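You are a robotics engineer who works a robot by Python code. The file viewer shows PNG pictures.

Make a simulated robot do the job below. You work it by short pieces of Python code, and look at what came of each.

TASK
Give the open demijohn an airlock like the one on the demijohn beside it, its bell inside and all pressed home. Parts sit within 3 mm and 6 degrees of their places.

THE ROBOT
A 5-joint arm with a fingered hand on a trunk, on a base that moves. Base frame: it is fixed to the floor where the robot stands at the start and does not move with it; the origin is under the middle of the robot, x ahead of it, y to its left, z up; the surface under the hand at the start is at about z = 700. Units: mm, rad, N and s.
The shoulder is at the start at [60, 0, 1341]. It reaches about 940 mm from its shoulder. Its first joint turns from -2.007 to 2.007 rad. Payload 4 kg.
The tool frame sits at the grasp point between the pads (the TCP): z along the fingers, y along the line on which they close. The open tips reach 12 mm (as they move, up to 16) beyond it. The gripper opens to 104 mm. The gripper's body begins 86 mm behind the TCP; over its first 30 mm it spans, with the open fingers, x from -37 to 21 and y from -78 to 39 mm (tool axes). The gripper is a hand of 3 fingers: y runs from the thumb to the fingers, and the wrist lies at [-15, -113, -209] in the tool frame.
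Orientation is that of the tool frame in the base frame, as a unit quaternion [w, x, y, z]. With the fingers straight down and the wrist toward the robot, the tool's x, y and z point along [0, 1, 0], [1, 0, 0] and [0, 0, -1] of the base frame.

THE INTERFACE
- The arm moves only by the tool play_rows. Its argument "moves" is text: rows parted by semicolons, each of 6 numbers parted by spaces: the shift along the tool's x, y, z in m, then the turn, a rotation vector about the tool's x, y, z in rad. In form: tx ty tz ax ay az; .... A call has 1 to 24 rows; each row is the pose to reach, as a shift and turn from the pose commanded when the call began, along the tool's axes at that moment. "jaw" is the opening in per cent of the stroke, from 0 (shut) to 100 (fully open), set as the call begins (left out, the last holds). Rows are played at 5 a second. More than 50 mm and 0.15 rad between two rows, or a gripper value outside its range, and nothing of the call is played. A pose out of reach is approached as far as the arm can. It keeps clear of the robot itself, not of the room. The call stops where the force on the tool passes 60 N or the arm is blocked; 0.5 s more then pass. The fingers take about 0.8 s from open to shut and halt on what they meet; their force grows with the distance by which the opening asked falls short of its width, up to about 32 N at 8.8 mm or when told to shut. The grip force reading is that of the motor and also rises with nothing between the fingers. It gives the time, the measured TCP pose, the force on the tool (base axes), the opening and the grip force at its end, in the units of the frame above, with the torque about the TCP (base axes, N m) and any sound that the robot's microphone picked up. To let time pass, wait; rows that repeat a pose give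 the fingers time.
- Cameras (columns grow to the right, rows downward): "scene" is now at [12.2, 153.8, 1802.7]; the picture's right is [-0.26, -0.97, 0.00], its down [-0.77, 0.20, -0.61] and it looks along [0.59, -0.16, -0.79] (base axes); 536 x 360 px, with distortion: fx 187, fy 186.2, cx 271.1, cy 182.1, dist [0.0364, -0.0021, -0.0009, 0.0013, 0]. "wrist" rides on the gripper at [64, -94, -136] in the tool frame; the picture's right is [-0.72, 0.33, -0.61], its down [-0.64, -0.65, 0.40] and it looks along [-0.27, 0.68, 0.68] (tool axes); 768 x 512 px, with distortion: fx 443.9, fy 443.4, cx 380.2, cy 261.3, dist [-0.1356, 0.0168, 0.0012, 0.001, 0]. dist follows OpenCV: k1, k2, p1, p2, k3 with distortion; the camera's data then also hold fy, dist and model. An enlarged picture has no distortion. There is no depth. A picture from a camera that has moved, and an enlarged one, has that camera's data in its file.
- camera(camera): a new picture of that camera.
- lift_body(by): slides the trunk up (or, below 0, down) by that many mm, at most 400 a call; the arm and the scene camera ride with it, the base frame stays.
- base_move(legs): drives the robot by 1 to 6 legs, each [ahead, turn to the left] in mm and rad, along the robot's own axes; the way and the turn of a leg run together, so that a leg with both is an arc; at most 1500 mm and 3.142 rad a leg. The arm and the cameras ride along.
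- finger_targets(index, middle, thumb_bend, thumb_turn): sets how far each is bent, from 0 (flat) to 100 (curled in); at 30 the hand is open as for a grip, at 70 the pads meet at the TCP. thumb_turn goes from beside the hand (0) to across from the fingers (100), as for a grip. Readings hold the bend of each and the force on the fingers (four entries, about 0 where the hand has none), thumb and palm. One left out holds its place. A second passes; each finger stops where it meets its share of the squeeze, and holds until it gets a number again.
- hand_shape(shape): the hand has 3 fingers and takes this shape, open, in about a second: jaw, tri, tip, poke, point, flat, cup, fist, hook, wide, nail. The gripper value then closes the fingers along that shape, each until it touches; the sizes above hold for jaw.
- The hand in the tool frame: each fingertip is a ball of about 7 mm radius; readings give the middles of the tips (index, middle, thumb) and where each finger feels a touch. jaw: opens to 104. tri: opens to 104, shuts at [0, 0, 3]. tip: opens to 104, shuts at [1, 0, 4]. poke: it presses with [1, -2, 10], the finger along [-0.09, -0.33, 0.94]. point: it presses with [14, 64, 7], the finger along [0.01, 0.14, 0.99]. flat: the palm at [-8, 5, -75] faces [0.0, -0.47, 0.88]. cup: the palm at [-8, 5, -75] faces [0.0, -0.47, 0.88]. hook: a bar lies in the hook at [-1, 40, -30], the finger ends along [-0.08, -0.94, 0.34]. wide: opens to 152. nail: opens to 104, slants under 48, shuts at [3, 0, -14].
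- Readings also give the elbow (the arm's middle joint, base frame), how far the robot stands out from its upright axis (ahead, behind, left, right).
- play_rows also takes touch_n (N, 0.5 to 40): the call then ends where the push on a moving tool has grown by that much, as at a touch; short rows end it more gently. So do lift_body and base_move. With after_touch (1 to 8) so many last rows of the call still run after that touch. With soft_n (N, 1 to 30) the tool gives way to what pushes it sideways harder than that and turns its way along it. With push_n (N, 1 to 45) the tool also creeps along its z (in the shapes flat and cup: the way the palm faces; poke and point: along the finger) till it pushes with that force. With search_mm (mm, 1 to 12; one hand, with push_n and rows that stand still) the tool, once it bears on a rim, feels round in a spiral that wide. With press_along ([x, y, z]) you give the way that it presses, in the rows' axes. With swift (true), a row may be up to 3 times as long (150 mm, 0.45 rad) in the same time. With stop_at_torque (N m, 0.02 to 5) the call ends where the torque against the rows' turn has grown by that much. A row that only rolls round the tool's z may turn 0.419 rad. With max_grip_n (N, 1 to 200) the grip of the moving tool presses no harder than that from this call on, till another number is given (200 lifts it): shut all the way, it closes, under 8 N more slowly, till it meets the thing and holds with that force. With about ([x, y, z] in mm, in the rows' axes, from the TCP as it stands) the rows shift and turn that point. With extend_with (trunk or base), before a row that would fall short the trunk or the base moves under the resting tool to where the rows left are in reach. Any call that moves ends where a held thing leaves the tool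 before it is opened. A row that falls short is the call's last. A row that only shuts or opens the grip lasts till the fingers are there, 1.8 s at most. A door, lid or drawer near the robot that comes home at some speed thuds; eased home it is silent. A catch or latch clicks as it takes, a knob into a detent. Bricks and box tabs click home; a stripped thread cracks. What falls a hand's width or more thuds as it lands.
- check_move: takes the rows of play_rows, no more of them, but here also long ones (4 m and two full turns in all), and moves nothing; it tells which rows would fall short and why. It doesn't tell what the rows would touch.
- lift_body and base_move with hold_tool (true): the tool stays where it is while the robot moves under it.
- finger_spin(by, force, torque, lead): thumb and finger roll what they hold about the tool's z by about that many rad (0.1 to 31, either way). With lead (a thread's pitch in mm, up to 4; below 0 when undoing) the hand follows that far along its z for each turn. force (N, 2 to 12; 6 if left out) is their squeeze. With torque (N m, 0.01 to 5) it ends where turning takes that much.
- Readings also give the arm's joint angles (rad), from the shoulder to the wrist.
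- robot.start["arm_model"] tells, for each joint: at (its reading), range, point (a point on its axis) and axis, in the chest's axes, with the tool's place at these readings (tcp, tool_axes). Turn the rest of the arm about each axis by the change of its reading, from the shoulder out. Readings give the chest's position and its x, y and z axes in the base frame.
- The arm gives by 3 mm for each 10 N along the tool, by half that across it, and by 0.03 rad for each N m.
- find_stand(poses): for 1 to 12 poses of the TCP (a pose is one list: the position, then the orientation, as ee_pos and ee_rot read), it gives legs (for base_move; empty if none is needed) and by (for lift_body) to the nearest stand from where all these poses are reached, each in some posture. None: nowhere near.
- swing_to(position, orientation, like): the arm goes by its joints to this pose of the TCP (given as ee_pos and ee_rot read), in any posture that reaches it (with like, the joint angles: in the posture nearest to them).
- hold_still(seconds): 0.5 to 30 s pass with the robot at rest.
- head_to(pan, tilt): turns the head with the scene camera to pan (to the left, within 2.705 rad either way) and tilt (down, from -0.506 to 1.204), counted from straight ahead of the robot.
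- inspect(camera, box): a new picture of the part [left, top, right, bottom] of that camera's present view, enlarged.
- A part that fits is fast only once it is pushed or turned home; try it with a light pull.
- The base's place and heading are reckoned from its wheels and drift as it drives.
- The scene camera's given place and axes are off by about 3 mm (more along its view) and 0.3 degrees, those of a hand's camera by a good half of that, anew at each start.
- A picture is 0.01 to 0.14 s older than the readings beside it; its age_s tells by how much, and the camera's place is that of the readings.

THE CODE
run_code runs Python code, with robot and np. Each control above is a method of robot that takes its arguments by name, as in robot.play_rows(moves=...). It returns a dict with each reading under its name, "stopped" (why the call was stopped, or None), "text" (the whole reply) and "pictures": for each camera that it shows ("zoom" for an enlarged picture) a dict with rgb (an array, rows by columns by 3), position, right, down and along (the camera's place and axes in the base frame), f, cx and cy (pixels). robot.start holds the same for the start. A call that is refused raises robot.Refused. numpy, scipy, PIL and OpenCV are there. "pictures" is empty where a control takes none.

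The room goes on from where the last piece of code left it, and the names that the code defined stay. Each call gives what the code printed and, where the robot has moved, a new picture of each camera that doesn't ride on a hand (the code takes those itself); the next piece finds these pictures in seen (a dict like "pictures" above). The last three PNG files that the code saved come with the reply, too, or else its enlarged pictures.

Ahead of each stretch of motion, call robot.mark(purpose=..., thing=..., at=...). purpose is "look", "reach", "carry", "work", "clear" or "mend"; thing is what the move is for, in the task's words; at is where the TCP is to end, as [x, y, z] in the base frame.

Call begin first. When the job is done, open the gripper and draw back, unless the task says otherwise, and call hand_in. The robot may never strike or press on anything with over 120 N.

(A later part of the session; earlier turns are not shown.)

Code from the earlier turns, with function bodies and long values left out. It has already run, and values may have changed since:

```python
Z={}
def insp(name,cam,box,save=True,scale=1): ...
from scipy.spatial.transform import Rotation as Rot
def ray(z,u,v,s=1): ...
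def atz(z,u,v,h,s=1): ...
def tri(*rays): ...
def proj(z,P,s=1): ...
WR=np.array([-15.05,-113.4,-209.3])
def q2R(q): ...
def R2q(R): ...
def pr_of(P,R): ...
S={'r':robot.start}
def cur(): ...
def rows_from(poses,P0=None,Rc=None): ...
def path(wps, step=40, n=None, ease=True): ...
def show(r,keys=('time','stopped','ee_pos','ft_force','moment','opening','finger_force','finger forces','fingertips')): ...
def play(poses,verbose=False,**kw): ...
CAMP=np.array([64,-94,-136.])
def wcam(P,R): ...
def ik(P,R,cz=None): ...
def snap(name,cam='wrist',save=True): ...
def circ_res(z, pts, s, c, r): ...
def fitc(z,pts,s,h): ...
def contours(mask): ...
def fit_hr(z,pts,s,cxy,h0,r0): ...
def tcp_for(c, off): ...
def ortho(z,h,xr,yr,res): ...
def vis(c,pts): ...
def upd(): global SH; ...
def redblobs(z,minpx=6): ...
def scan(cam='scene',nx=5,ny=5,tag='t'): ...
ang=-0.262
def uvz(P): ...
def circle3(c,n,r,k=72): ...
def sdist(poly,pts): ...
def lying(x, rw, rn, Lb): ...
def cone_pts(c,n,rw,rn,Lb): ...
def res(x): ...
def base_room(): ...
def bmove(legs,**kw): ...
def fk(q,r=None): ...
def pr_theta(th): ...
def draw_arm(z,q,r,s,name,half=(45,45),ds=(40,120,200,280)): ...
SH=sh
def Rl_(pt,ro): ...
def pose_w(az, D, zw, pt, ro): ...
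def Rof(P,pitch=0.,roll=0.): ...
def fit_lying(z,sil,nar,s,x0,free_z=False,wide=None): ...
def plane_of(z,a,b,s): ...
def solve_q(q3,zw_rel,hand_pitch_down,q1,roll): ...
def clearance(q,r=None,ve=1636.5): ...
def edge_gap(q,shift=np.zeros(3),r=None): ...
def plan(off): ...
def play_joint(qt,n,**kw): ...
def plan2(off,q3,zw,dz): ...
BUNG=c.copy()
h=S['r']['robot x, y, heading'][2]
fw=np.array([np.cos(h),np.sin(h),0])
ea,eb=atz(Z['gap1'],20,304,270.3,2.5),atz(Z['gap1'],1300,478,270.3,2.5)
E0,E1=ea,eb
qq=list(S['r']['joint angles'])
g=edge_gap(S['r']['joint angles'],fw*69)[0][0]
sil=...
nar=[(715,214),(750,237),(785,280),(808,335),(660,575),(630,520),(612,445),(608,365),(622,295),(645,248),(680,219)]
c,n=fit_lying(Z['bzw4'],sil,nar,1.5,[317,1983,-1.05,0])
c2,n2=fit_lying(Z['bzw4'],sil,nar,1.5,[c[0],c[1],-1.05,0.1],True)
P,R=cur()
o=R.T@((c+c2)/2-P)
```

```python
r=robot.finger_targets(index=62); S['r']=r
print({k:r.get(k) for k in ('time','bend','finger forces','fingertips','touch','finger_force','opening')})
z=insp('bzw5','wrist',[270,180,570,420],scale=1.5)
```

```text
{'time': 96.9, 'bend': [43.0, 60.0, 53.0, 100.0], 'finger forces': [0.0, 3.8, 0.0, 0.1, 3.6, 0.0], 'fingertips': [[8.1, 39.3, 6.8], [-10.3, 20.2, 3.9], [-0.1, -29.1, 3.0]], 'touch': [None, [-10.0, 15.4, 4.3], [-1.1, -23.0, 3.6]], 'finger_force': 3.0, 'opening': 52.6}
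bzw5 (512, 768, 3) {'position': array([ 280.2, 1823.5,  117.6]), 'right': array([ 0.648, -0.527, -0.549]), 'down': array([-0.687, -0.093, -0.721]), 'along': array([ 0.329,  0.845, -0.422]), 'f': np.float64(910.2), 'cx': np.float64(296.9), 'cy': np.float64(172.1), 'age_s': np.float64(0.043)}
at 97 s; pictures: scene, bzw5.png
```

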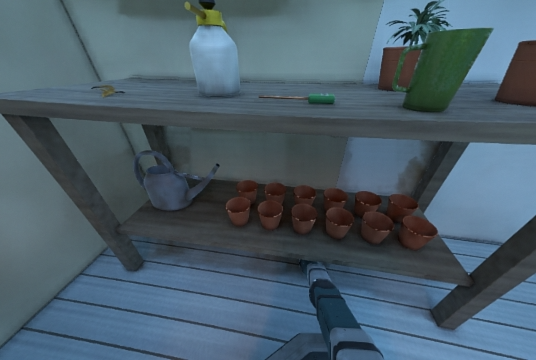

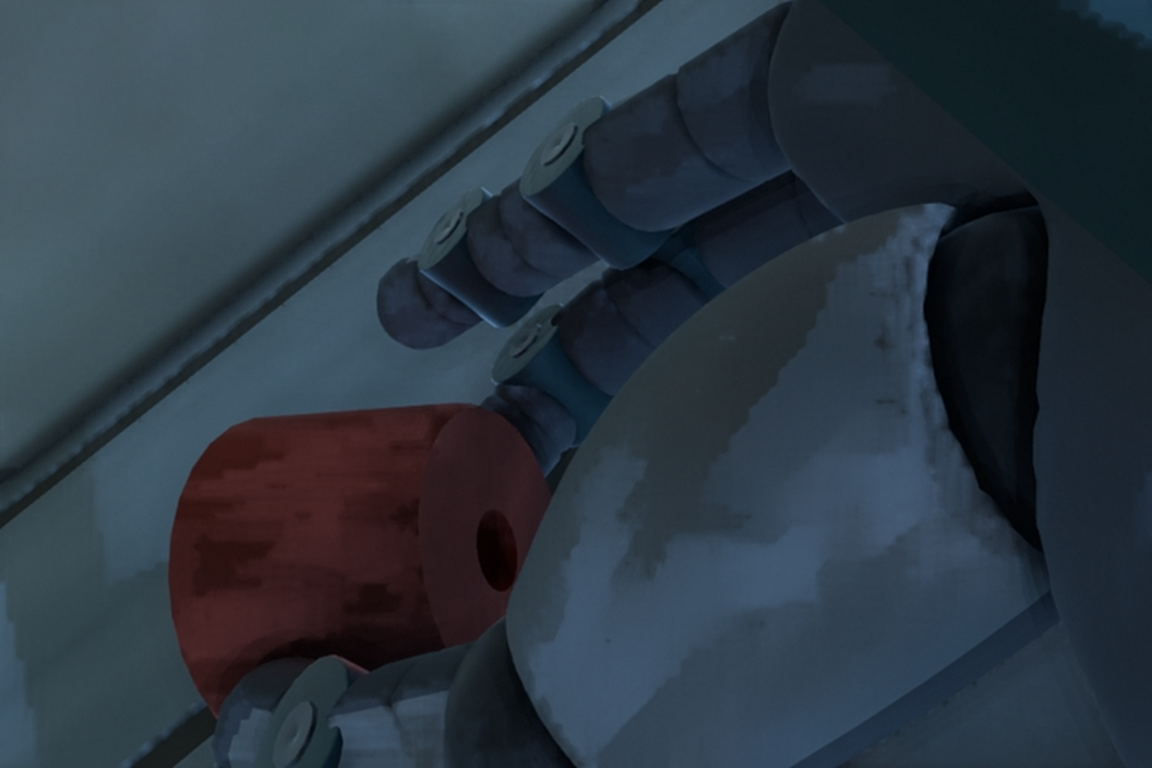

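```python
def hand(r): print({k:r.get(k) for k in ('time','bend','finger forces','fingertips','touch','finger_force','opening')})
r=robot.hold_still(seconds=1.0); S['r']=r; hand(r)
```

```text
{'time': 97.9, 'bend': [44.0, 60.0, 52.0, 100.0], 'finger forces': [0.0, 3.7, 0.1, 0.0, 3.5, 0.0], 'fingertips': [[8.1, 39.3, 6.8], [-10.3, 20.2, 3.9], [-0.1, -29.1, 3.0]], 'touch': [None, [-10.1, 14.9, 4.6], [-0.4, -23.3, 4.0]], 'finger_force': 3.6, 'opening': 52.6}
at 98 s; pictures: scene
```

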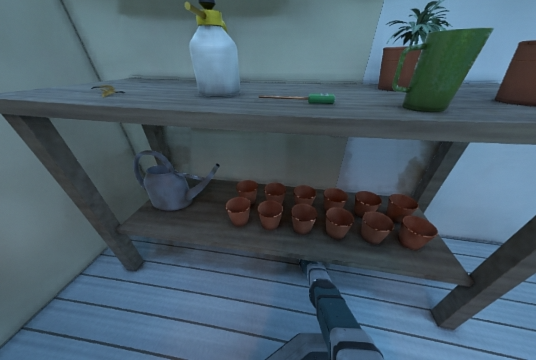

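```python
for k in range(3):
    r=robot.finger_targets(index=62); S['r']=r; hand(r)
    if r['finger forces'][0]>0.6: break
z=insp('bzw5','wrist',[270,180,570,420],scale=1.5)
```

```text
{'time': 98.9, 'bend': [54.0, 60.0, 53.0, 100.0], 'finger forces': [0.0, 3.8, 0.0, 0.0, 3.5, 0.1], 'fingertips': [[8.0, 26.0, 6.2], [-10.3, 20.2, 3.9], [1.5, -28.5, 2.7]], 'touch': [None, [-10.0, 15.9, 3.7], [-0.9, -23.1, 3.7]], 'finger_force': 3.3, 'opening': 40.3}
{'time': 99.8, 'bend': [60.0, 61.0, 55.0, 100.0], 'finger forces': [1.3, 3.2, 0.0, 0.1, 4.0, 0.0], 'fingertips': [[5.8, 20.1, 5.3], [-10.4, 18.9, 4.1], [0.2, -30.5, 2.7]], 'touch': [[5.3, 13.5, 5.7], [-10.1, 14.0, 3.6], [-1.1, -23.6, 3.6]], 'finger_force': 3.7, 'opening': 35.0}
bzw5 (512, 768, 3) {'position': array([ 280.2, 1823.5,  117.7]), 'right': array([ 0.648, -0.527, -0.549]), 'down': array([-0.687, -0.093, -0.721]), 'along': array([ 0.329,  0.845, -0.422]), 'f': np.float64(910.2), 'cx': np.float64(296.9), 'cy': np.float64(172.1), 'age_s': np.float64(0.036)}
at 100 s; pictures: scene, bzw5.png
```

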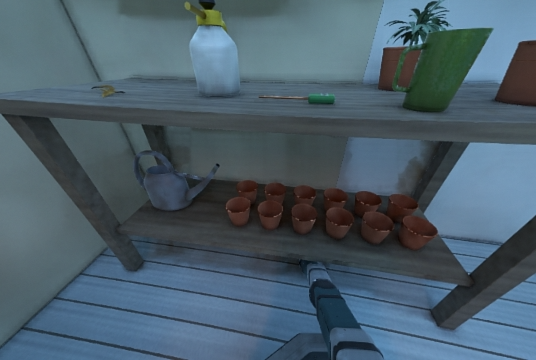

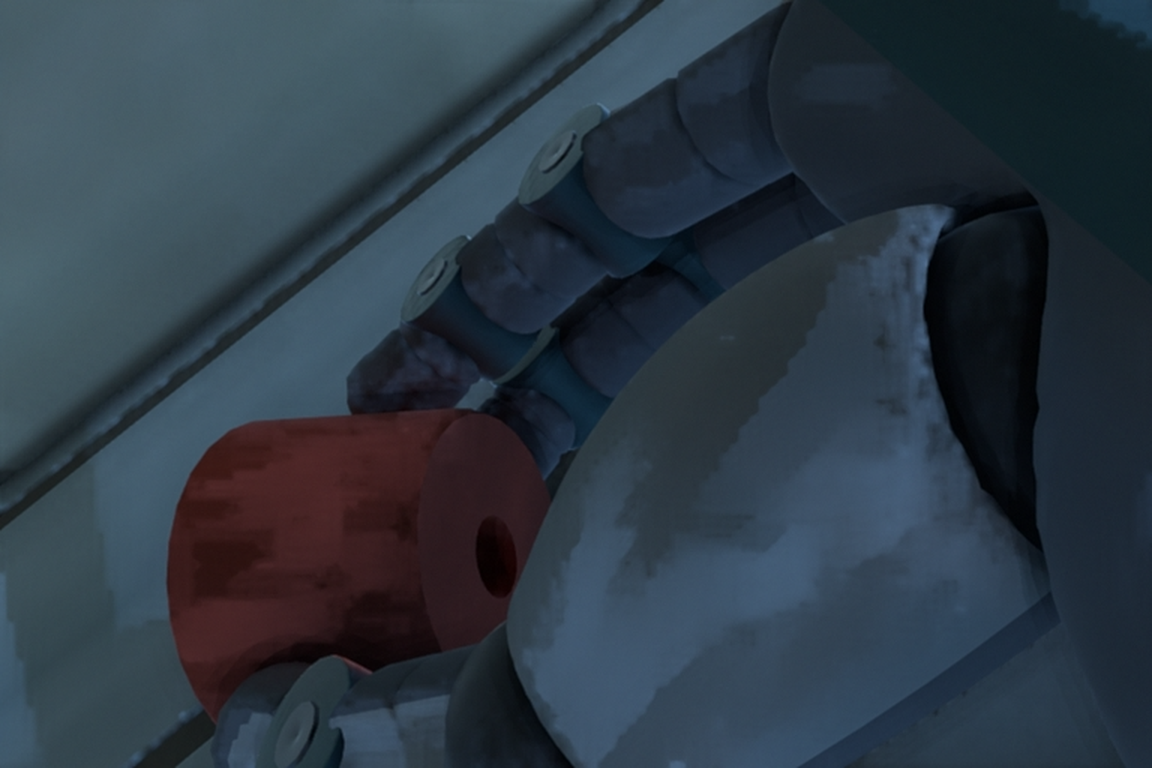

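```python
robot.mark(purpose='mend',thing='dropped bung of the airlock',at=[270,1550,120])
r=robot.lift_body(by=4); S['r']=r; upd(); hand(r); print(r['ee_pos'],r['joint angles'],r['stopped'])
ok=r['stopped'] is None and bmove([[-220,0]])
hand(S['r'])
z=insp('bzw6','wrist',[270,180,570,420],scale=1.5)
```

```text
{'time': 100.8, 'bend': [60.0, 61.0, 55.0, 100.0], 'finger forces': [1.2, 3.2, 0.1, 0.1, 4.0, 0.1], 'fingertips': [[5.8, 20.1, 5.3], [-10.4, 18.9, 4.1], [0.2, -30.5, 2.7]], 'touch': [[4.8, 13.6, 4.7], [-9.7, 13.7, 4.2], [-0.8, -24.8, 4.3]], 'finger_force': 4.5, 'opening': 35.0}
[307.4, 1970.6, 27.5] [0.031, 2.039, 0.0, 0.38, 0.0, -0.656, 1.421] None
base [169.9, 919.8, 1.423] room [-74.138 932.417  96.543] t 102.6 ee [283.1, 1755.7, 27.8] F [0.8, 0.2, -0.7] q [0.031, 2.039, 0.0, 0.38, 0.0, -0.656, 1.421] ['stops so far: 1']
{'time': 102.6, 'bend': [60.0, 61.0, 55.0, 100.0], 'finger forces': [1.1, 3.2, 0.0, 0.1, 3.9, 0.0], 'fingertips': [[5.8, 20.1, 5.3], [-10.4, 18.9, 4.1], [0.2, -30.5, 2.7]], 'touch': [[5.1, 14.6, 4.9], [-10.5, 15.0, 4.0], [-1.0, -23.9, 3.5]], 'finger_force': 3.9, 'opening': 35.0}
bzw6 (512, 768, 3) {'position': array([ 255.7, 1608.4,  123.1]), 'right': array([ 0.645, -0.531, -0.549]), 'down': array([-0.688, -0.09 , -0.721]), 'along': array([ 0.333,  0.843, -0.423]), 'f': np.float64(910.2), 'cx': np.float64(296.9), 'cy': np.float64(172.1), 'age_s': np.float64(0.038)}
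at 103 s; pictures: scene, bzw6.png
```

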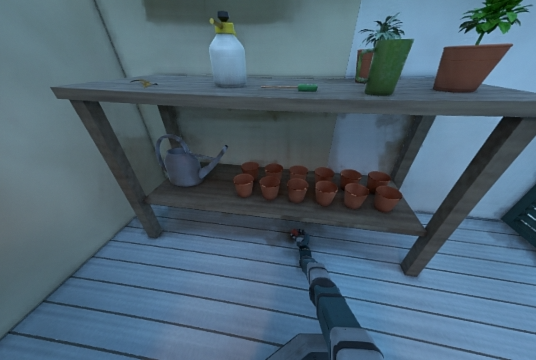

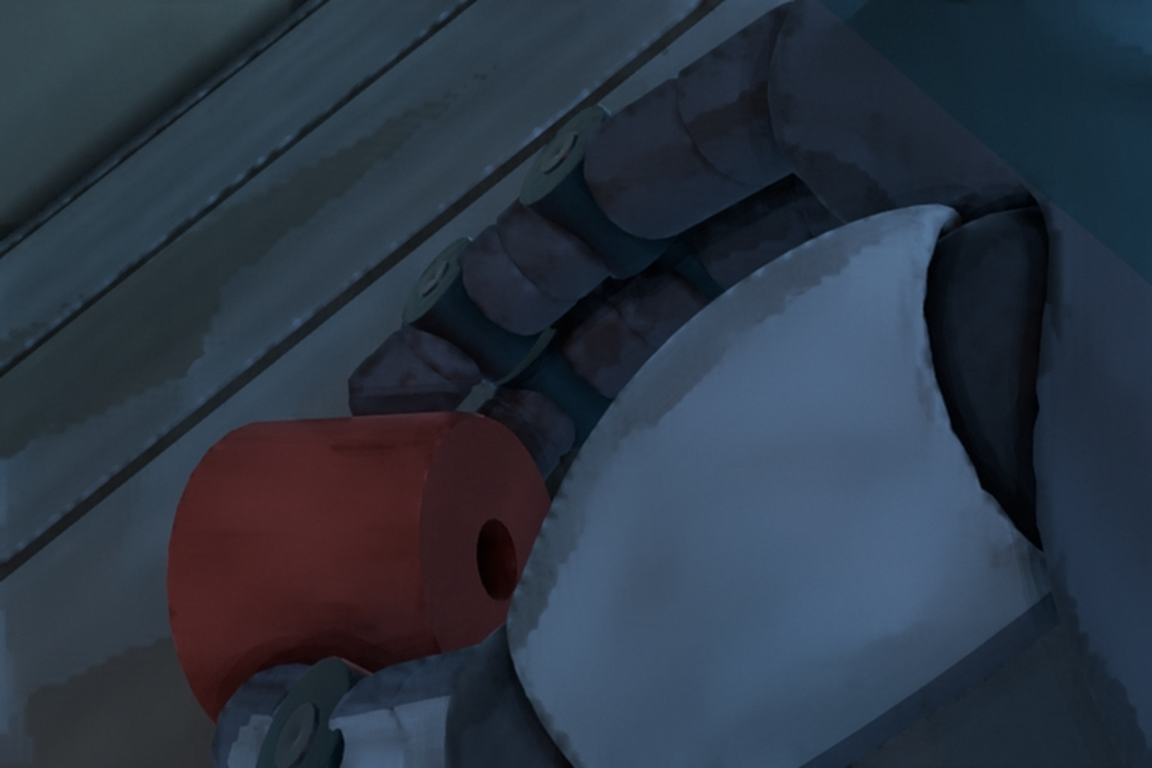

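```python
def wp_w(az,rw,zw,pt,ro):
    R=Rot.from_rotvec([0,0,az]).as_matrix()@Rl_(pt,ro)
    W=np.r_[SH+rw*np.array([np.cos(az),np.sin(az)]),zw]
    return tuple(W-R@WR)+(pt,ro)
P,R=cur(); (pt0,ro0),_=pr_of(P,R); print(pt0,ro0)
h=S['r']['robot x, y, heading'][2]
robot.mark(purpose='mend',thing='dropped bung of the airlock',at=[-376,406,24])
ps=path([wp_w(h,440,150,pt0+0.1,ro0),wp_w(h+0.2,345,310,pt0+0.4,ro0),wp_w(h+0.6,305,405,pt0+0.62,ro0)],step=32)
for p,R in ps: print(uvz(p),ik(p,R))
cm=robot.check_move(moves=rows_from(ps))['text']; print(len(ps),cm)
if cm.startswith('every'):
    r=play(ps); upd(); hand(r)
    if r['stopped'] is None:
        r=robot.head_to(pan=1.6,tilt=0.8)
        ok=bmove([[0,0.79]]); hand(S['r'])
```

```text
-0.7339890993035119 1.421112174900289
[-181.073 1755.707   34.846] (array([ 1.889,  0.673, -0.793]), np.float64(679.6925022850177))
[-181.775 1729.073   48.918] (array([ 1.737,  0.974, -0.924]), np.float64(648.2607898341483))
[-184.067 1702.823   63.029] (array([ 1.628,  1.188, -1.007]), np.float64(617.0119655795502))
[-188.021 1677.171   77.262] (array([ 1.536,  1.363, -1.065]), np.float64(586.1445148058666))
[-193.78  1652.403   91.713] (array([ 1.453,  1.514, -1.105]), np.float64(555.9394008321344))
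[-201.833 1629.263  106.358] (array([ 1.374,  1.645, -1.123]), np.float64(527.0436045895934))
[-212.009 1607.898  120.827] (array([ 1.296,  1.759, -1.119]), np.float64(500.1218793371639))
[-223.724 1587.728  134.862] (array([ 1.221,  1.858, -1.101]), np.float64(475.33043708559615))
[-236.589 1568.18   148.307] (array([ 1.148,  1.946, -1.07 ]), np.float64(452.6306988726513))
[-250.336 1548.712  161.028] (array([ 1.078,  2.023, -1.033]), np.float64(431.86675746652617))
[-264.759 1528.784  172.856] (array([ 1.011,  2.091, -0.992]), np.float64(412.77219309762876))
[-279.642 1507.825  183.534] (array([ 0.949,  2.154, -0.954]), np.float64(394.94582352042613))
[-294.845 1485.663  192.964] (array([ 0.893,  2.212, -0.92 ]), np.float64(378.14022000780847))
[-310.658 1463.39   201.835] (array([ 0.839,  2.263, -0.885]), np.float64(363.0745920618985))
[-327.084 1441.092  210.142] (array([ 0.788,  2.307, -0.846]), np.float64(349.9318654836398))
[-344.093 1418.755  217.807] (array([ 0.74 ,  2.343, -0.805]), np.float64(338.82833631539097))
[-361.656 1396.371  224.757] (array([ 0.696,  2.373, -0.762]), np.float64(329.87225860354414))
[-379.743 1373.937  230.917] (array([ 0.656,  2.394, -0.717]), np.float64(323.1567782247292))
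[-398.321 1351.454  236.212] (array([ 0.621,  2.409, -0.672]), np.float64(318.75209073576775))
[-412.556 1334.565  239.572] (array([ 0.599,  2.414, -0.639]), np.float64(316.9904990673411))
[-419.282 1326.677  240.951] (array([ 0.59 ,  2.416, -0.624]), np.float64(316.6228039797512))
21 every row is in reach
fingertips at the last pose, as now bent (base frame): [[-57.0, 1409.0, 235.0], [-49.0, 1399.0, 224.0], [-77.0, 1366.0, 250.0]]
time=107.2; stopped=None; ee_pos=[-61.0, 1389.5, 240.8]; ft_force=[0.6, -0.3, -0.1]; moment=[0.02, -0.03, 0.01]; opening=34.6; finger_force=3.8; finger forces=[1.1, 3.1, 0.0, 0.0, 3.7, 0.1]; fingertips=[[6.2, 19.2, 3.9], [-10.4, 18.9, 4.1], [0.2, -30.5, 2.7]]
  tool z [-0.747  0.175 -0.642] y [ 0.49   0.797 -0.352] chest z 490.0
{'time': 107.2, 'bend': [60.0, 61.0, 55.0, 100.0], 'finger forces': [1.1, 3.1, 0.0, 0.0, 3.7, 0.1], 'fingertips': [[6.2, 19.2, 3.9], [-10.4, 18.9, 4.1], [0.2, -30.5, 2.7]], 'touch': [[3.8, 13.9, 4.6], [-9.9, 13.9, 4.4], [-1.3, -23.7, 3.9]], 'finger_force': 3.8, 'opening': 34.6}
base [171.1, 919.2, 2.19] room [-72.824 932.148 140.489] t 111.4 ee [-321.4, 1095.8, 241.1] F [-0.1, 0.3, 0.3] q [-0.6, 0.592, 0.0, 2.419, 0.0, -0.63, 1.417] ['stops so far: 1']
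{'time': 111.4, 'bend': [60.0, 61.0, 55.0, 100.0], 'finger forces': [1.1, 2.9, 0.0, 0.0, 3.5, 0.0], 'fingertips': [[6.2, 19.2, 3.9], [-10.4, 18.9, 4.1], [0.2, -30.5, 2.7]], 'touch': [[4.2, 14.3, 5.1], [-10.0, 14.0, 4.3], [-1.3, -23.8, 4.2]], 'finger_force': 3.3, 'opening': 34.7}
at 111 s; pictures: scene
```

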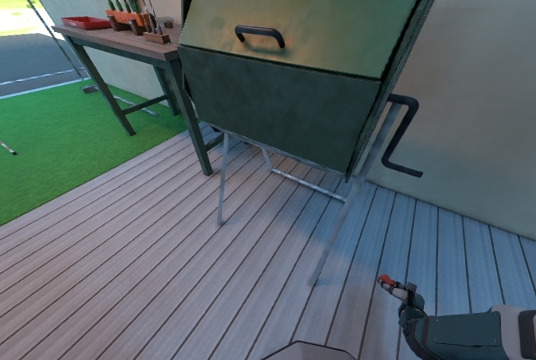

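```python
z=insp('dr','scene',[150,100,450,330],scale=2)
s=seen['scene']
for nme,uv in [('foot1',(220,225)),('foot2',(312,284)),('bench leg',(209,175))]: print(nme,uvz(atz(s,*uv,0)))
print('crank',[uvz(atz(s,422,175,hh)) for hh in (400,500,600)])
print(uvz(np.r_[SH,0]))
```

```text
dr (357, 536, 3) {'position': array([-12.9, 750.6, 961.7]), 'right': array([-0.251,  0.968,  0.   ]), 'down': array([ 0.693,  0.179, -0.698]), 'along': array([-0.676, -0.175, -0.716]), 'f': np.float64(294.0), 'cx': np.float64(225.9), 'cy': np.float64(128.4), 'age_s': np.float64(0.052)}
foot1 [-568.692  173.128   -0.   ]
foot2 [-537.659  752.282    0.   ]
bench leg [-858.901 -178.305    0.   ]
crank [array([-1035.02 ,   988.583,   400.   ]), array([-887.585,  941.06 ,  500.   ]), array([-740.149,  893.536,  600.   ])]
[-120.334  971.402    0.   ]
at 111 s; pictures: dr.png
```

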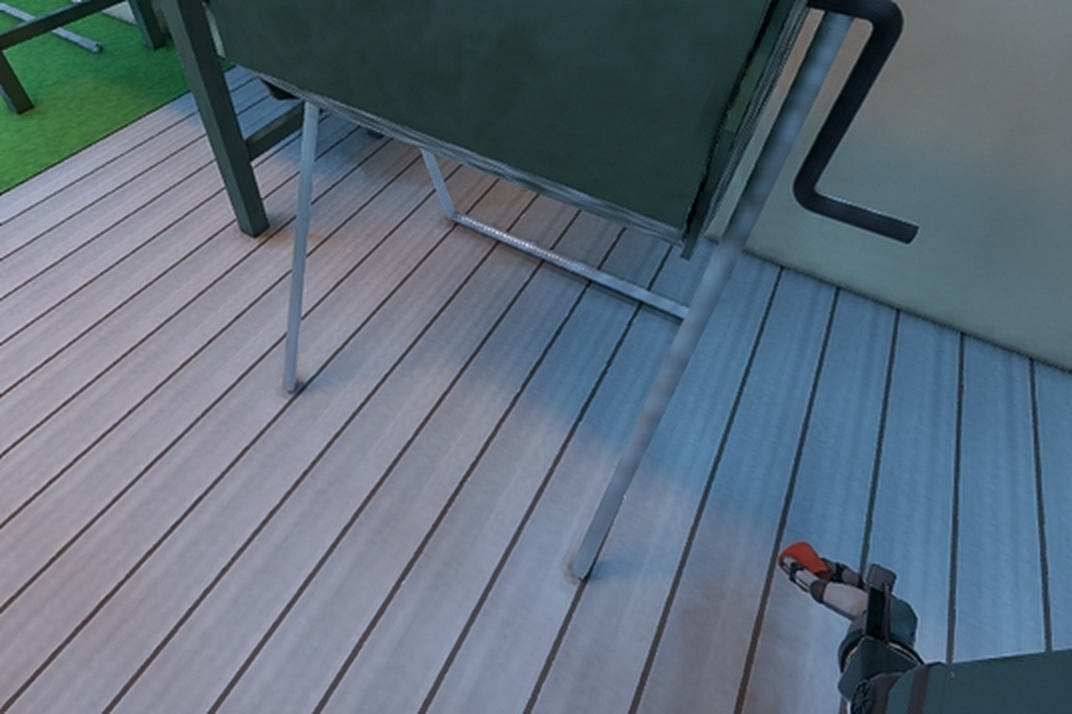

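```python
h=S['r']['robot x, y, heading'][2]
ptL,roL=pr_theta(76.2)
azL=np.radians(240)+ang
wl=wp_w(azL,520,66,ptL,roL); print(uvz(np.array(wl[:3])))
ps=path([wp_w(np.radians(200)+ang,292,405,pt0+0.74,ro0),wp_w(np.radians(228)+ang,320,380,pt0+0.66,ro0),wp_w(azL-0.02,440,240,pt0+0.3,ro0),wp_w(azL,515,110,ptL+0.04,roL),wl],step=40)
for p,R in ps: print(uvz(p),ik(p,R))
cm=robot.check_move(moves=rows_from(ps))['text']; print(len(ps),cm)
if cm.startswith('every'):
    r=play(ps); upd(); hand(r)
    z=insp('bzw7','wrist',[270,260,480,420],scale=1.5)
```

```text
[-464.573  300.729   30.691]
[-588.666  958.002  239.083] (array([ 0.582,  2.429, -0.61 ]), np.float64(312.54989495870046))
[-576.691  923.585  235.156] (array([ 0.573,  2.442, -0.581]), np.float64(308.2461667157749))
[-563.746  888.982  231.407] (array([ 0.568,  2.452, -0.558]), np.float64(305.1892473498013))
[-549.959  854.171  227.884] (array([ 0.567,  2.458, -0.541]), np.float64(303.45394670802284))
[-535.488  819.176  224.646] (array([ 0.571,  2.459, -0.533]), np.float64(303.11055629298727))
[-520.533  784.097  221.754] (array([ 0.58 ,  2.455, -0.533]), np.float64(304.20350394858497))
[-503.371  749.986  219.506] (array([ 0.59 ,  2.453, -0.544]), np.float64(304.9490540678791))
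[-483.905  717.183  217.801] (array([ 0.6  ,  2.451, -0.561]), np.float64(305.5291790791545))
[-463.709  684.951  216.269] (array([ 0.613,  2.444, -0.579]), np.float64(307.81483534097686))
[-444.136  652.524  214.563] (array([ 0.632,  2.426, -0.596]), np.float64(313.34612452144887))
[-426.823  619.093  212.28 ] (array([ 0.657,  2.393, -0.607]), np.float64(323.684984799002))
[-414.405  583.945  208.834] (array([ 0.693,  2.337, -0.611]), np.float64(340.66633279864243))
[-408.729  548.887  202.239] (array([ 0.749,  2.264, -0.632]), np.float64(362.79690114975773))
[-407.781  515.929  192.765] (array([ 0.821,  2.182, -0.673]), np.float64(387.0000588530343))
[-409.797  484.975  181.508] (array([ 0.902,  2.092, -0.722]), np.float64(412.6838534554843))
[-413.693  455.618  168.996] (array([ 0.988,  1.993, -0.773]), np.float64(439.82273357383724))
[-418.757  427.466  155.46 ] (array([ 1.079,  1.885, -0.821]), np.float64(468.5207103612365))
[-424.428  400.167  140.934] (array([ 1.175,  1.764, -0.862]), np.float64(498.89200622166334))
[-431.531  373.505  126.091] (array([ 1.275,  1.627, -0.892]), np.float64(531.0949872135653))
[-441.295  348.102  111.089] (array([ 1.383,  1.47 , -0.91 ]), np.float64(565.000024717323))
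[-451.785  325.048   93.309] (array([ 1.506,  1.285, -0.917]), np.float64(600.4154347912831))
[-460.621  307.644   68.779] (array([ 1.658,  1.062, -0.911]), np.float64(636.2645288514209))
[-463.738  301.942   43.41 ] (array([ 1.791,  0.873, -0.89 ]), np.float64(660.4614064647747))
[-464.573  300.729   30.691] (array([ 1.86 ,  0.773, -0.87 ]), np.float64(670.9515630803762))
24 every row is in reach
fingertips at the last pose, as now bent (base frame): [[-393.0, 407.0, 36.0], [-391.0, 411.0, 19.0], [-343.0, 404.0, 30.0]]
time=116.8; stopped=None; ee_pos=[-372.8, 411.0, 30.7]; ft_force=[0.9, 0.3, -0.7]; moment=[0.04, 0.04, 0.01]; opening=34.4; finger_force=4.1; finger forces=[0.8, 2.8, 0.1, 0.0, 3.4, 0.1]; fingertips=[[5.6, 18.3, 5.1], [-10.4, 18.9, 4.1], [0.2, -30.5, 2.7]]
  tool z [-0.124 -0.963 -0.24 ] y [-0.992  0.128  0.   ] chest z 490.0
{'time': 116.8, 'bend': [60.0, 61.0, 55.0, 100.0], 'finger forces': [0.8, 2.8, 0.1, 0.0, 3.4, 0.1], 'fingertips': [[5.6, 18.3, 5.1], [-10.4, 18.9, 4.1], [0.2, -30.5, 2.7]], 'touch': [[3.9, 14.0, 5.1], [-9.7, 14.4, 4.0], [-1.0, -24.6, 3.5]], 'finger_force': 4.1, 'opening': 34.4}
bzw7 (512, 768, 3) {'position': array([-263. ,  513.9,  124.8]), 'right': array([-0.229,  0.803, -0.55 ]), 'down': array([ 0.616, -0.318, -0.721]), 'along': array([-0.754, -0.503, -0.422]), 'f': np.float64(1383.4), 'cx': np.float64(401.2), 'cy': np.float64(4.0), 'age_s': np.float64(0.024)}
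at 117 s; pictures: scene, bzw7.png
```

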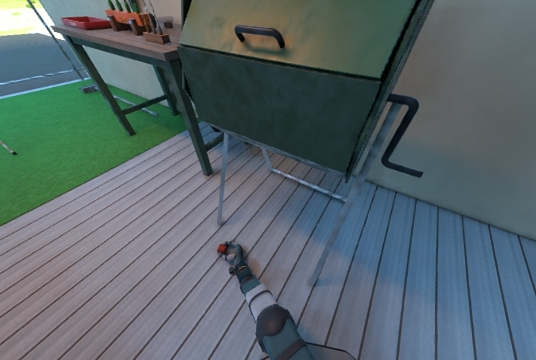

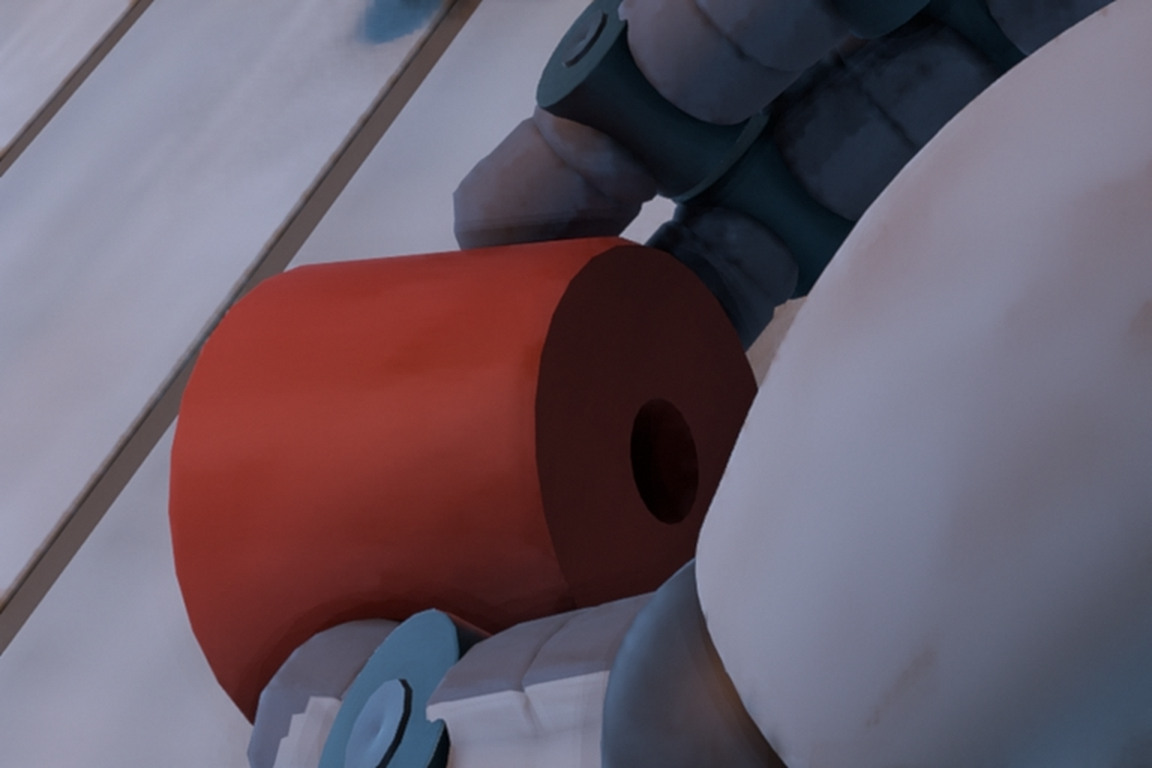

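```python
P,R=cur()
r=play([(P-[0,0,d],R) for d in (2.5,4.5,6,7.5,8.5)],touch_n=2); upd()
r=robot.play_rows(moves='0 0 0 0 0 0',jaw=75,max_grip_n=10); S['r']=r; hand(r); print(r['ee_pos'])
z=insp('bzw8','wrist',[240,220,510,420],scale=1.5)
```

```text
time=118.5; stopped=stopped in row 5: the force on the tool changed by as much as was asked; the commanded pose now lies on the row's line, as far along as the tool got; ee_pos=[-373.7, 410.5, 22.9]; ft_force=[0.3, 0.6, 0.9]; moment=[-0.06, 0.01, -0.02]; opening=34.3; finger_force=4.7; finger forces=[1.3, 2.9, 0.0, 0.0, 4.1, 0.1]; fingertips=[[5.6, 18.3, 5.1], [-11.1, 18.0, 3.8], [0.6, -30.3, 3.2]]
  tool z [-0.124 -0.963 -0.24 ] y [-0.992  0.128  0.   ] chest z 490.0
{'time': 119.7, 'bend': [40.0, 40.0, 40.0, 99.0], 'finger forces': [0.0, 0.1, 0.0, 0.1, 0.0, 0.1], 'fingertips': [[5.9, 46.2, 3.6], [-11.5, 46.2, 3.3], [0.2, -46.8, 2.2]], 'touch': None, 'finger_force': 0.1, 'opening': 78.4}
[-371.7, 410.3, 23.3]
bzw8 (512, 768, 3) {'position': array([-262.1,  514.2,  118.1]), 'right': array([-0.231,  0.803, -0.549]), 'down': array([ 0.615, -0.317, -0.722]), 'along': array([-0.754, -0.504, -0.421]), 'f': np.float64(1102.8), 'cx': np.float64(398.1), 'cy': np.float64(104.5), 'age_s': np.float64(0.037)}
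at 120 s; pictures: scene, bzw8.png
```

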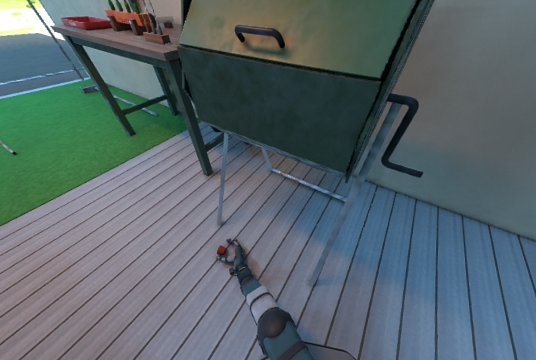

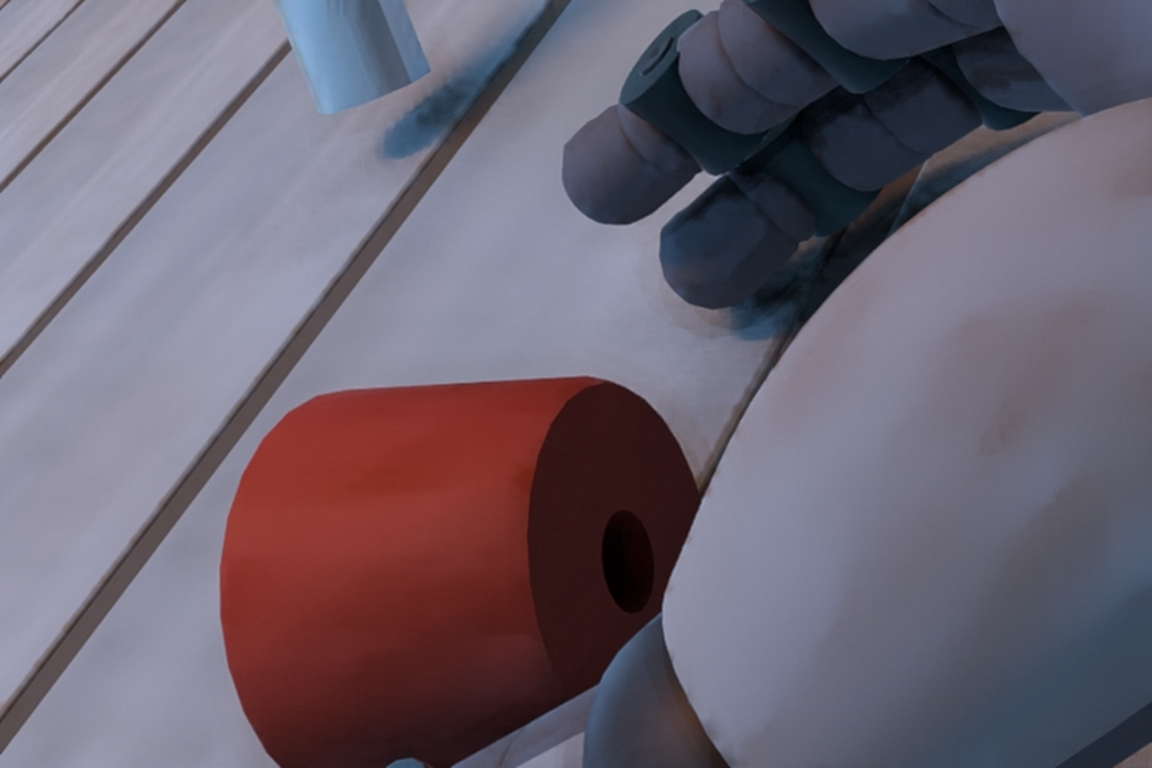

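```python
sil=[(588,376),(625,388),(660,420),(688,465),(550,715),(460,763),(270,760),(240,700),(224,635),(221,565),(233,495),(260,442),(300,405),(345,391)]
nar=[(625,388),(660,420),(688,465),(555,680),(535,620),(528,545),(535,470),(553,415),(582,387)]
P,R=cur()
c,n=fit_lying(Z['bzw8'],sil,nar,1.5,[P[0],P[1],np.arctan2(-R[1,2],-R[0,2]),0]); BUNG=c.copy(); BN=n.copy()
azn=np.degrees(np.arctan2(n[1],n[0])-ang); a2=azn+46.0; print('arm azimuth for the pick',a2,'shoulder at',uvz(c)[:2]-540*np.array([np.cos(np.radians(a2)),np.sin(np.radians(a2))]))
robot.mark(purpose='mend',thing='dropped bung of the airlock',at=BUNG.round().tolist())
ptP,roP=pr_theta(-47)
ps=path([tuple(P+[0,0,45])+(ptL,roL),wp_w(azL-0.02,440,270,ptL+0.35,roL-0.35),wp_w(np.radians(225)+ang,315,400,0.0,0.3),wp_w(np.radians(198)+ang,295,420,0.0,-0.3)],step=46)
for p,R in ps: print(uvz(p),ik(p,R))
cm=robot.check_move(moves=rows_from(ps))['text']; print(len(ps),cm)
```

```text
fit [-363.585  403.389    1.54     0.   ] rms px 11.23 room [-455.661  295.45    19.627] az room 103.2
arm azimuth for the pick 149.22139511652563 shoulder at [ 8.281 19.12 ]
[-465.288  300.023   45.195] (array([ 1.8  ,  0.855, -0.892]), np.float64(662.5564884020085))
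[-462.791  304.378   86.317] (array([ 1.626,  1.092, -0.939]), np.float64(631.903347956904))
[-452.514  323.132  107.7  ] (array([ 1.474,  1.315, -0.938]), np.float64(595.0987695020027))
[-441.759  344.194  120.953] (array([ 1.355,  1.482, -0.911]), np.float64(562.6221979465001))
[-431.551  366.253  131.196] (array([ 1.254,  1.617, -0.869]), np.float64(533.4715472595338))
[-422.576  389.345  140.16 ] (array([ 1.164,  1.731, -0.822]), np.float64(506.92266271361876))
[-416.3    414.03   149.146] (array([ 1.082,  1.832, -0.777]), np.float64(482.1581199926577))
[-411.182  439.651  157.223] (array([ 1.006,  1.921, -0.729]), np.float64(459.2281575489649))
[-406.633  465.891  164.239] (array([ 0.935,  2.   , -0.679]), np.float64(438.09067892208805))
[-402.867  492.767  170.437] (array([ 0.871,  2.071, -0.629]), np.float64(418.4791125234426))
[-400.122  520.311  175.975] (array([ 0.811,  2.136, -0.582]), np.float64(400.0924171133364))
[-398.687  548.549  180.959] (array([ 0.756,  2.197, -0.542]), np.float64(382.61475532535985))
[-398.931  577.473  185.459] (array([ 0.707,  2.254, -0.51 ]), np.float64(365.7501205633578))
[-401.329  606.995  189.518] (array([ 0.663,  2.309, -0.493]), np.float64(349.28328157325717))
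[-406.467  636.833  193.145] (array([ 0.627,  2.362, -0.494]), np.float64(333.18930242048424))
[-414.635  666.521  196.386] (array([ 0.598,  2.411, -0.513]), np.float64(318.159505868689))
[-424.933  696.064  199.405] (array([ 0.573,  2.45 , -0.527]), np.float64(306.0209601479475))
[-437.164  725.402  202.14 ] (array([ 0.553,  2.477, -0.534]), np.float64(297.31317047396533))
[-451.226  754.46   204.518] (array([ 0.538,  2.493, -0.535]), np.float64(292.39419373512135))
[-467.012  783.171  206.475] (array([ 0.528,  2.496, -0.527]), np.float64(291.5186840172071))
[-484.422  811.477  207.955] (array([ 0.524,  2.485, -0.513]), np.float64(294.806201325806))
[-498.486  832.409  208.723] (array([ 0.525,  2.469, -0.498]), np.float64(299.99160491807146))
[-505.332  842.085  208.975] (array([ 0.527,  2.459, -0.49 ]), np.float64(303.1913587159106))
23 every row is in reach
fingertips at the last pose, as now bent (base frame): [[-313.0, 926.0, 203.0], [-318.0, 942.0, 206.0], [-226.0, 959.0, 207.0]]
at 120 s; pictures: scene
```

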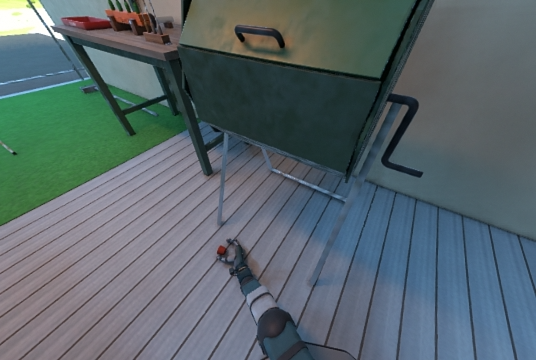

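```python
r=play(ps); upd()
if r['stopped'] is None:
    b=base_room(); tgt=np.array([5,-30]); d=tgt-b[:2]; hd=np.degrees(np.arctan2(-d[1],-d[0])); print(hd,np.linalg.norm(d))
    r=robot.head_to(pan=1.1,tilt=0.85)
    ok=bmove([[0,float(np.radians(hd-b[2]))]])
    if ok and abs(base_room()[2]-hd)<2.5:
        ok=bmove([[-float(np.linalg.norm(d)),0]])
    s=snap('s15','scene',save=False); uv=proj(s,BUNG)[0]; print(uv)
    z=insp('bs9','scene',[int(uv[0]-24),int(uv[1]-16),int(uv[0]+24),int(uv[1]+16)],scale=2)
```

```text
time=124.7; stopped=None; ee_pos=[-270.3, 943.0, 209.6]; ft_force=[0.4, 0.1, -0.9]; moment=[0.02, -0.01, -0.02]; opening=78.5; finger_force=0.1; finger forces=[0.0, 0.0, 0.0, 0.0, 0.1, 0.0]; fingertips=[[5.9, 46.2, 3.6], [-11.5, 46.2, 3.3], [0.2, -46.8, 2.2]]
  tool z [-0.034  0.174 -0.984] y [-0.958 -0.288 -0.018] chest z 490.0
94.62431315813669 965.2906234124982
base [172.8, 921.8, 1.4] room [-71.855 935.1    95.226] t 128.4 ee [-122.5, 1251.8, 210.0] F [0.3, -0.1, -0.6] q [-1.0, 0.525, 0.0, 2.457, 0.0, -0.492, -0.298] ['stops so far: 1']
base [7.0, -21.0, 1.397] room [ 12.2   -18.47   95.054] t 133.3 ee [-283.9, 314.0, 209.8] F [0.0, 0.5, -0.4] q [-1.0, 0.525, 0.0, 2.457, 0.0, -0.492, -0.3] ['stops so far: 1']
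[320.913 254.768]
bs9 (357, 536, 3) {'position': array([-234.8,   -0.9,  957.7]), 'right': array([0.6, 0.8, 0. ]), 'down': array([ 0.601, -0.45 , -0.661]), 'along': array([-0.529,  0.397, -0.75 ]), 'f': np.float64(2091.0), 'cx': np.float64(-273.8), 'cy': np.float64(-622.8), 'age_s': np.float64(0.023)}
at 133 s; pictures: scene, bs9.png
```

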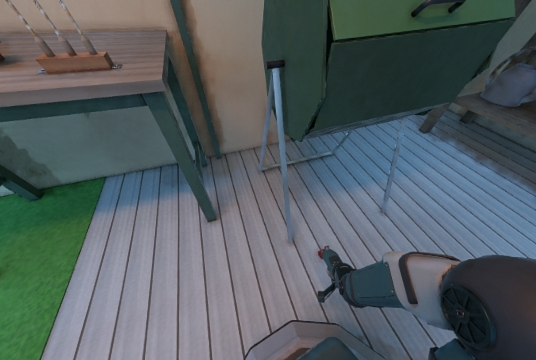

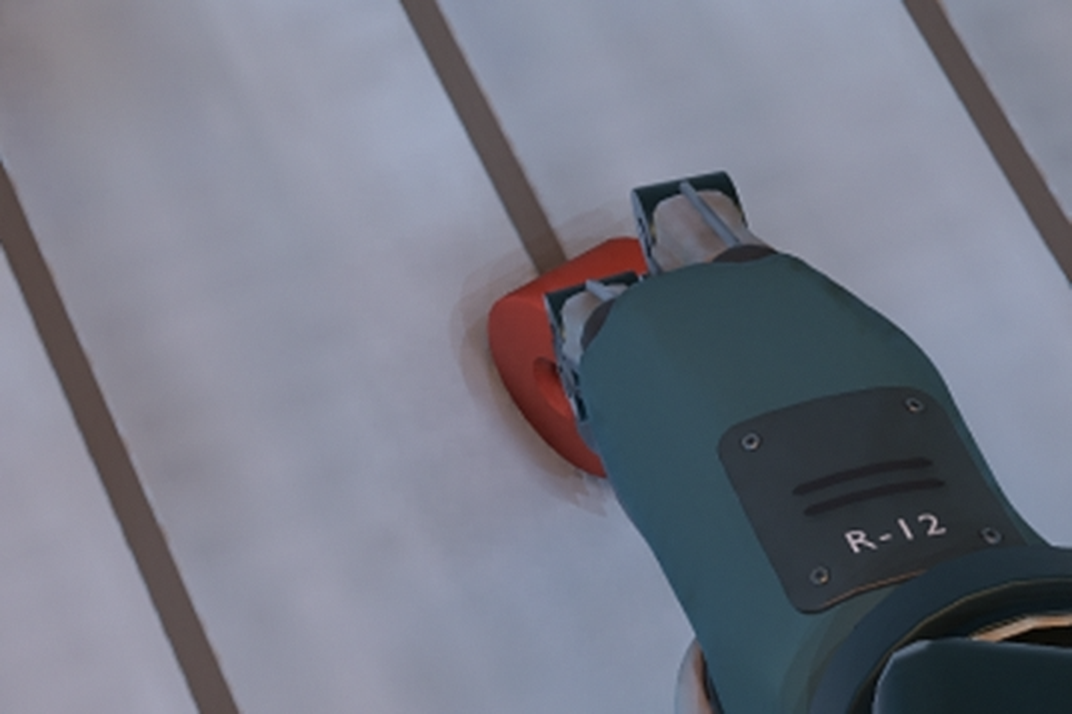

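```python
w16=snap('w16'); uv=proj(w16,BUNG)[0]; print(uv)
z=insp('bzw9','wrist',[int(uv[0]-66),int(uv[1]-44),int(uv[0]+66),int(uv[1]+44)],scale=1.5)
```

```text
[285.513 305.561]
bzw9 (512, 768, 3) {'position': array([-244.9,  192.7,  333.9]), 'right': array([-0.008,  0.686,  0.727]), 'down': array([ 0.916,  0.297, -0.27 ]), 'along': array([-0.401,  0.664, -0.631]), 'f': np.float64(2505.1), 'cx': np.float64(932.8), 'cy': np.float64(3.5), 'age_s': np.float64(0.034)}
at 133 s; pictures: w16.png, bzw9.png
```

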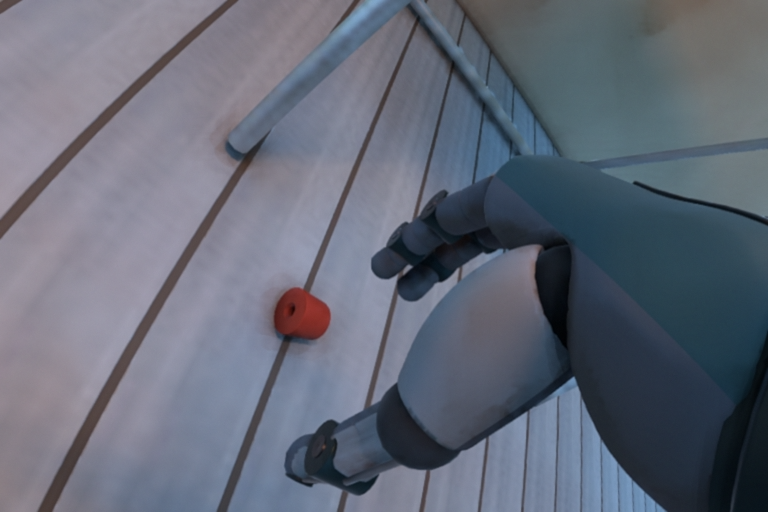

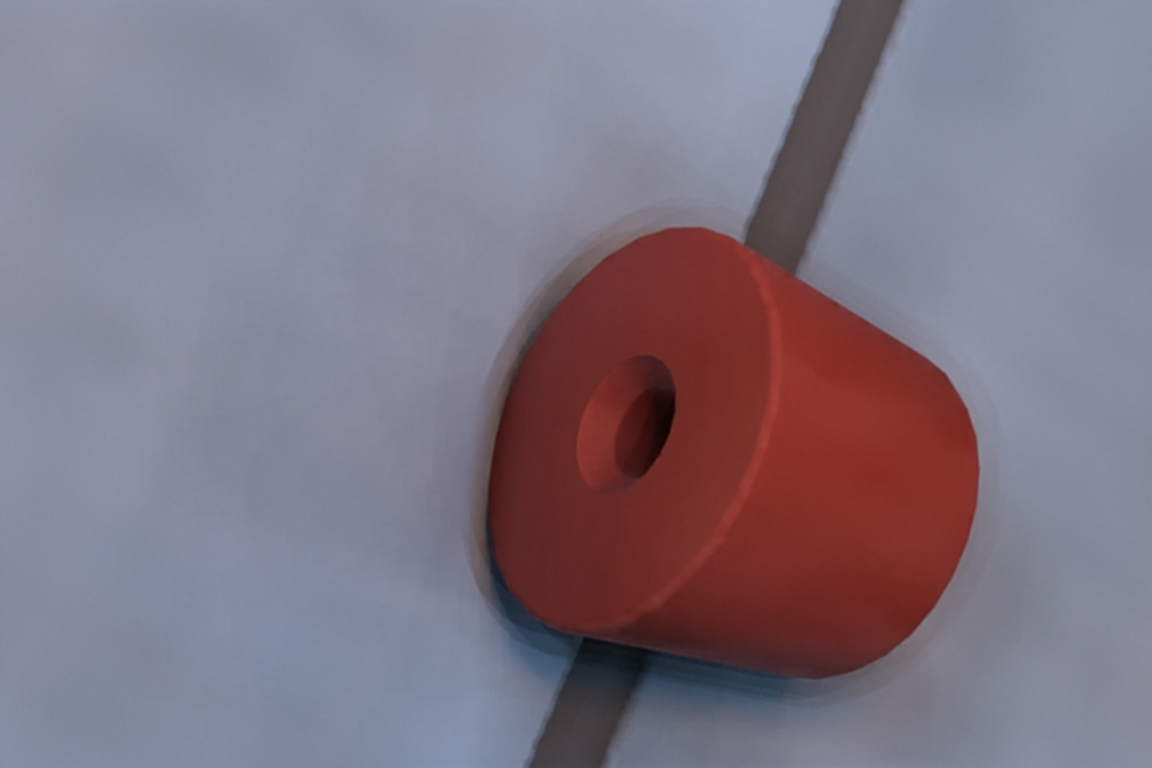

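```python
sil=[(690,226),(735,238),(850,309),(945,372),(968,410),(979,465),(975,520),(955,570),(920,625),(875,662),(820,678),(700,657),(580,636),(545,625),(510,592),(491,545),(490,480),(503,410),(530,345),(570,290),(615,252),(655,232)]
wide=[(690,226),(735,238),(765,280),(778,340),(773,420),(750,490),(712,552),(660,605),(610,630),(545,625),(510,592),(491,545),(490,480),(503,410),(530,345),(570,290),(615,252),(655,232)]
c,n=fit_lying(Z['bzw9'],sil,None,1.5,[BUNG[0],BUNG[1],1.5,0],wide=wide); c2,n2=fit_lying(Z['bzw9'],sil,None,1.5,[c[0],c[1],1.5,0.1],True,wide=wide)
BUNG=c.copy();BN=n.copy()
def grasp_lying(th,c,n,dn=10.5,dm=0.8,dy=-2.5):
    pt,ro=pr_theta(th); P=c.copy()
    for _ in range(5):
        R=Rof(P,pt,ro); nt=R.T@n; nn=np.array([nt[0],0,nt[2]]); nn/=np.linalg.norm(nn); m=np.array([nn[2],0,-nn[0]])
        off=nn*dn+m*dm+[0,dy,0]; P=c-R@off
    return P,pt,ro,nt,off
for th in (-40,-45,-48,-52):
    P,pt,ro,nt,off=grasp_lying(th,c,n); R=Rof(P,pt,ro); print(th,P,nt,off,ik(P,R),'cam z',(P+R@CAMP)[2])
```

```text
fit [-358.733  423.763    7.806    0.   ] rms px 1.46 room [-456.251  316.385   19.627] az room 462.3
fit [-358.32   422.977    1.521    1.151] rms px 1.36 room [-455.648  315.733   20.778] az room 102.1
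-40 [-361.562  413.503   21.592] [-0.69  -0.016  0.724] [-6.662 -2.5    8.155] (array([ 1.296,  1.868, -0.935]), np.float64(472.82756088376806)) cam z 84.63576510046013
-45 [-361.028  413.371   21.595] [-0.622 -0.067  0.78 ] [-5.924 -2.5    8.706] (array([ 1.327,  1.873, -1.029]), np.float64(471.6432421882511)) cam z 72.50630453216974
-48 [-360.745  413.313   21.597] [-0.579 -0.094  0.81 ] [-5.458 -2.5    9.006] (array([ 1.348,  1.873, -1.086]), np.float64(471.72142851787953)) cam z 65.037655493647
-52 [-360.408  413.254   21.601] [-0.519 -0.126  0.845] [-4.812 -2.5    9.366] (array([ 1.379,  1.868, -1.162]), np.float64(472.82413818388557)) cam z 54.89856083092364
at 133 s; pictures: none, as the robot has not moved
```

```python
G,ptP,roP,nt,off=grasp_lying(-45,BUNG,BN)
robot.mark(purpose='mend',thing='dropped bung of the airlock',at=G.round(1).tolist())
ps=path([tuple(G+[12,-14,100])+(ptP*0.9,roP*0.9),tuple(G+[0,0,38])+(ptP,roP)],step=40)
cm=robot.check_move(moves=rows_from(ps))['text']; print(len(ps),cm)
if cm.startswith('every'):
    r=play(ps,jaw=66); upd()
    w17=snap('w17',save=False); uv=proj(w17,BUNG)[0]
    z=insp('bzw10','wrist',[int(uv[0]-105),int(uv[1]-70),int(uv[0]+105),int(uv[1]+70)],scale=1.5)
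```

```text
11 every row is in reach
fingertips at the last pose, as now bent (base frame): [[-407.0, 410.0, 53.0], [-407.0, 422.0, 65.0], [-314.0, 416.0, 58.0]]
time=136.1; stopped=None; ee_pos=[-360.8, 413.3, 59.9]; ft_force=[0.5, 0.1, -0.2]; moment=[0.03, -0.02, 0.01]; opening=69.3; finger_force=0.1; finger forces=[0.1, 0.0, 0.1, 0.1, 0.0, 0.0]; fingertips=[[6.3, 42.1, 3.9], [-10.8, 41.8, 3.5], [0.2, -42.1, 2.9]]
  tool z [-0.012  0.705 -0.709] y [-1.    -0.017  0.001] chest z 490.7
bzw10 (512, 768, 3) {'position': array([-262.2,  272.8,  111.8]), 'right': array([-0.326,  0.07 ,  0.943]), 'down': array([0.64 , 0.75 , 0.165]), 'along': array([-0.696,  0.657, -0.29 ]), 'f': np.float64(1539.0), 'cx': np.float64(756.5), 'cy': np.float64(-40.6), 'age_s': np.float64(0.036)}
at 136 s; pictures: scene, bzw10.png
```

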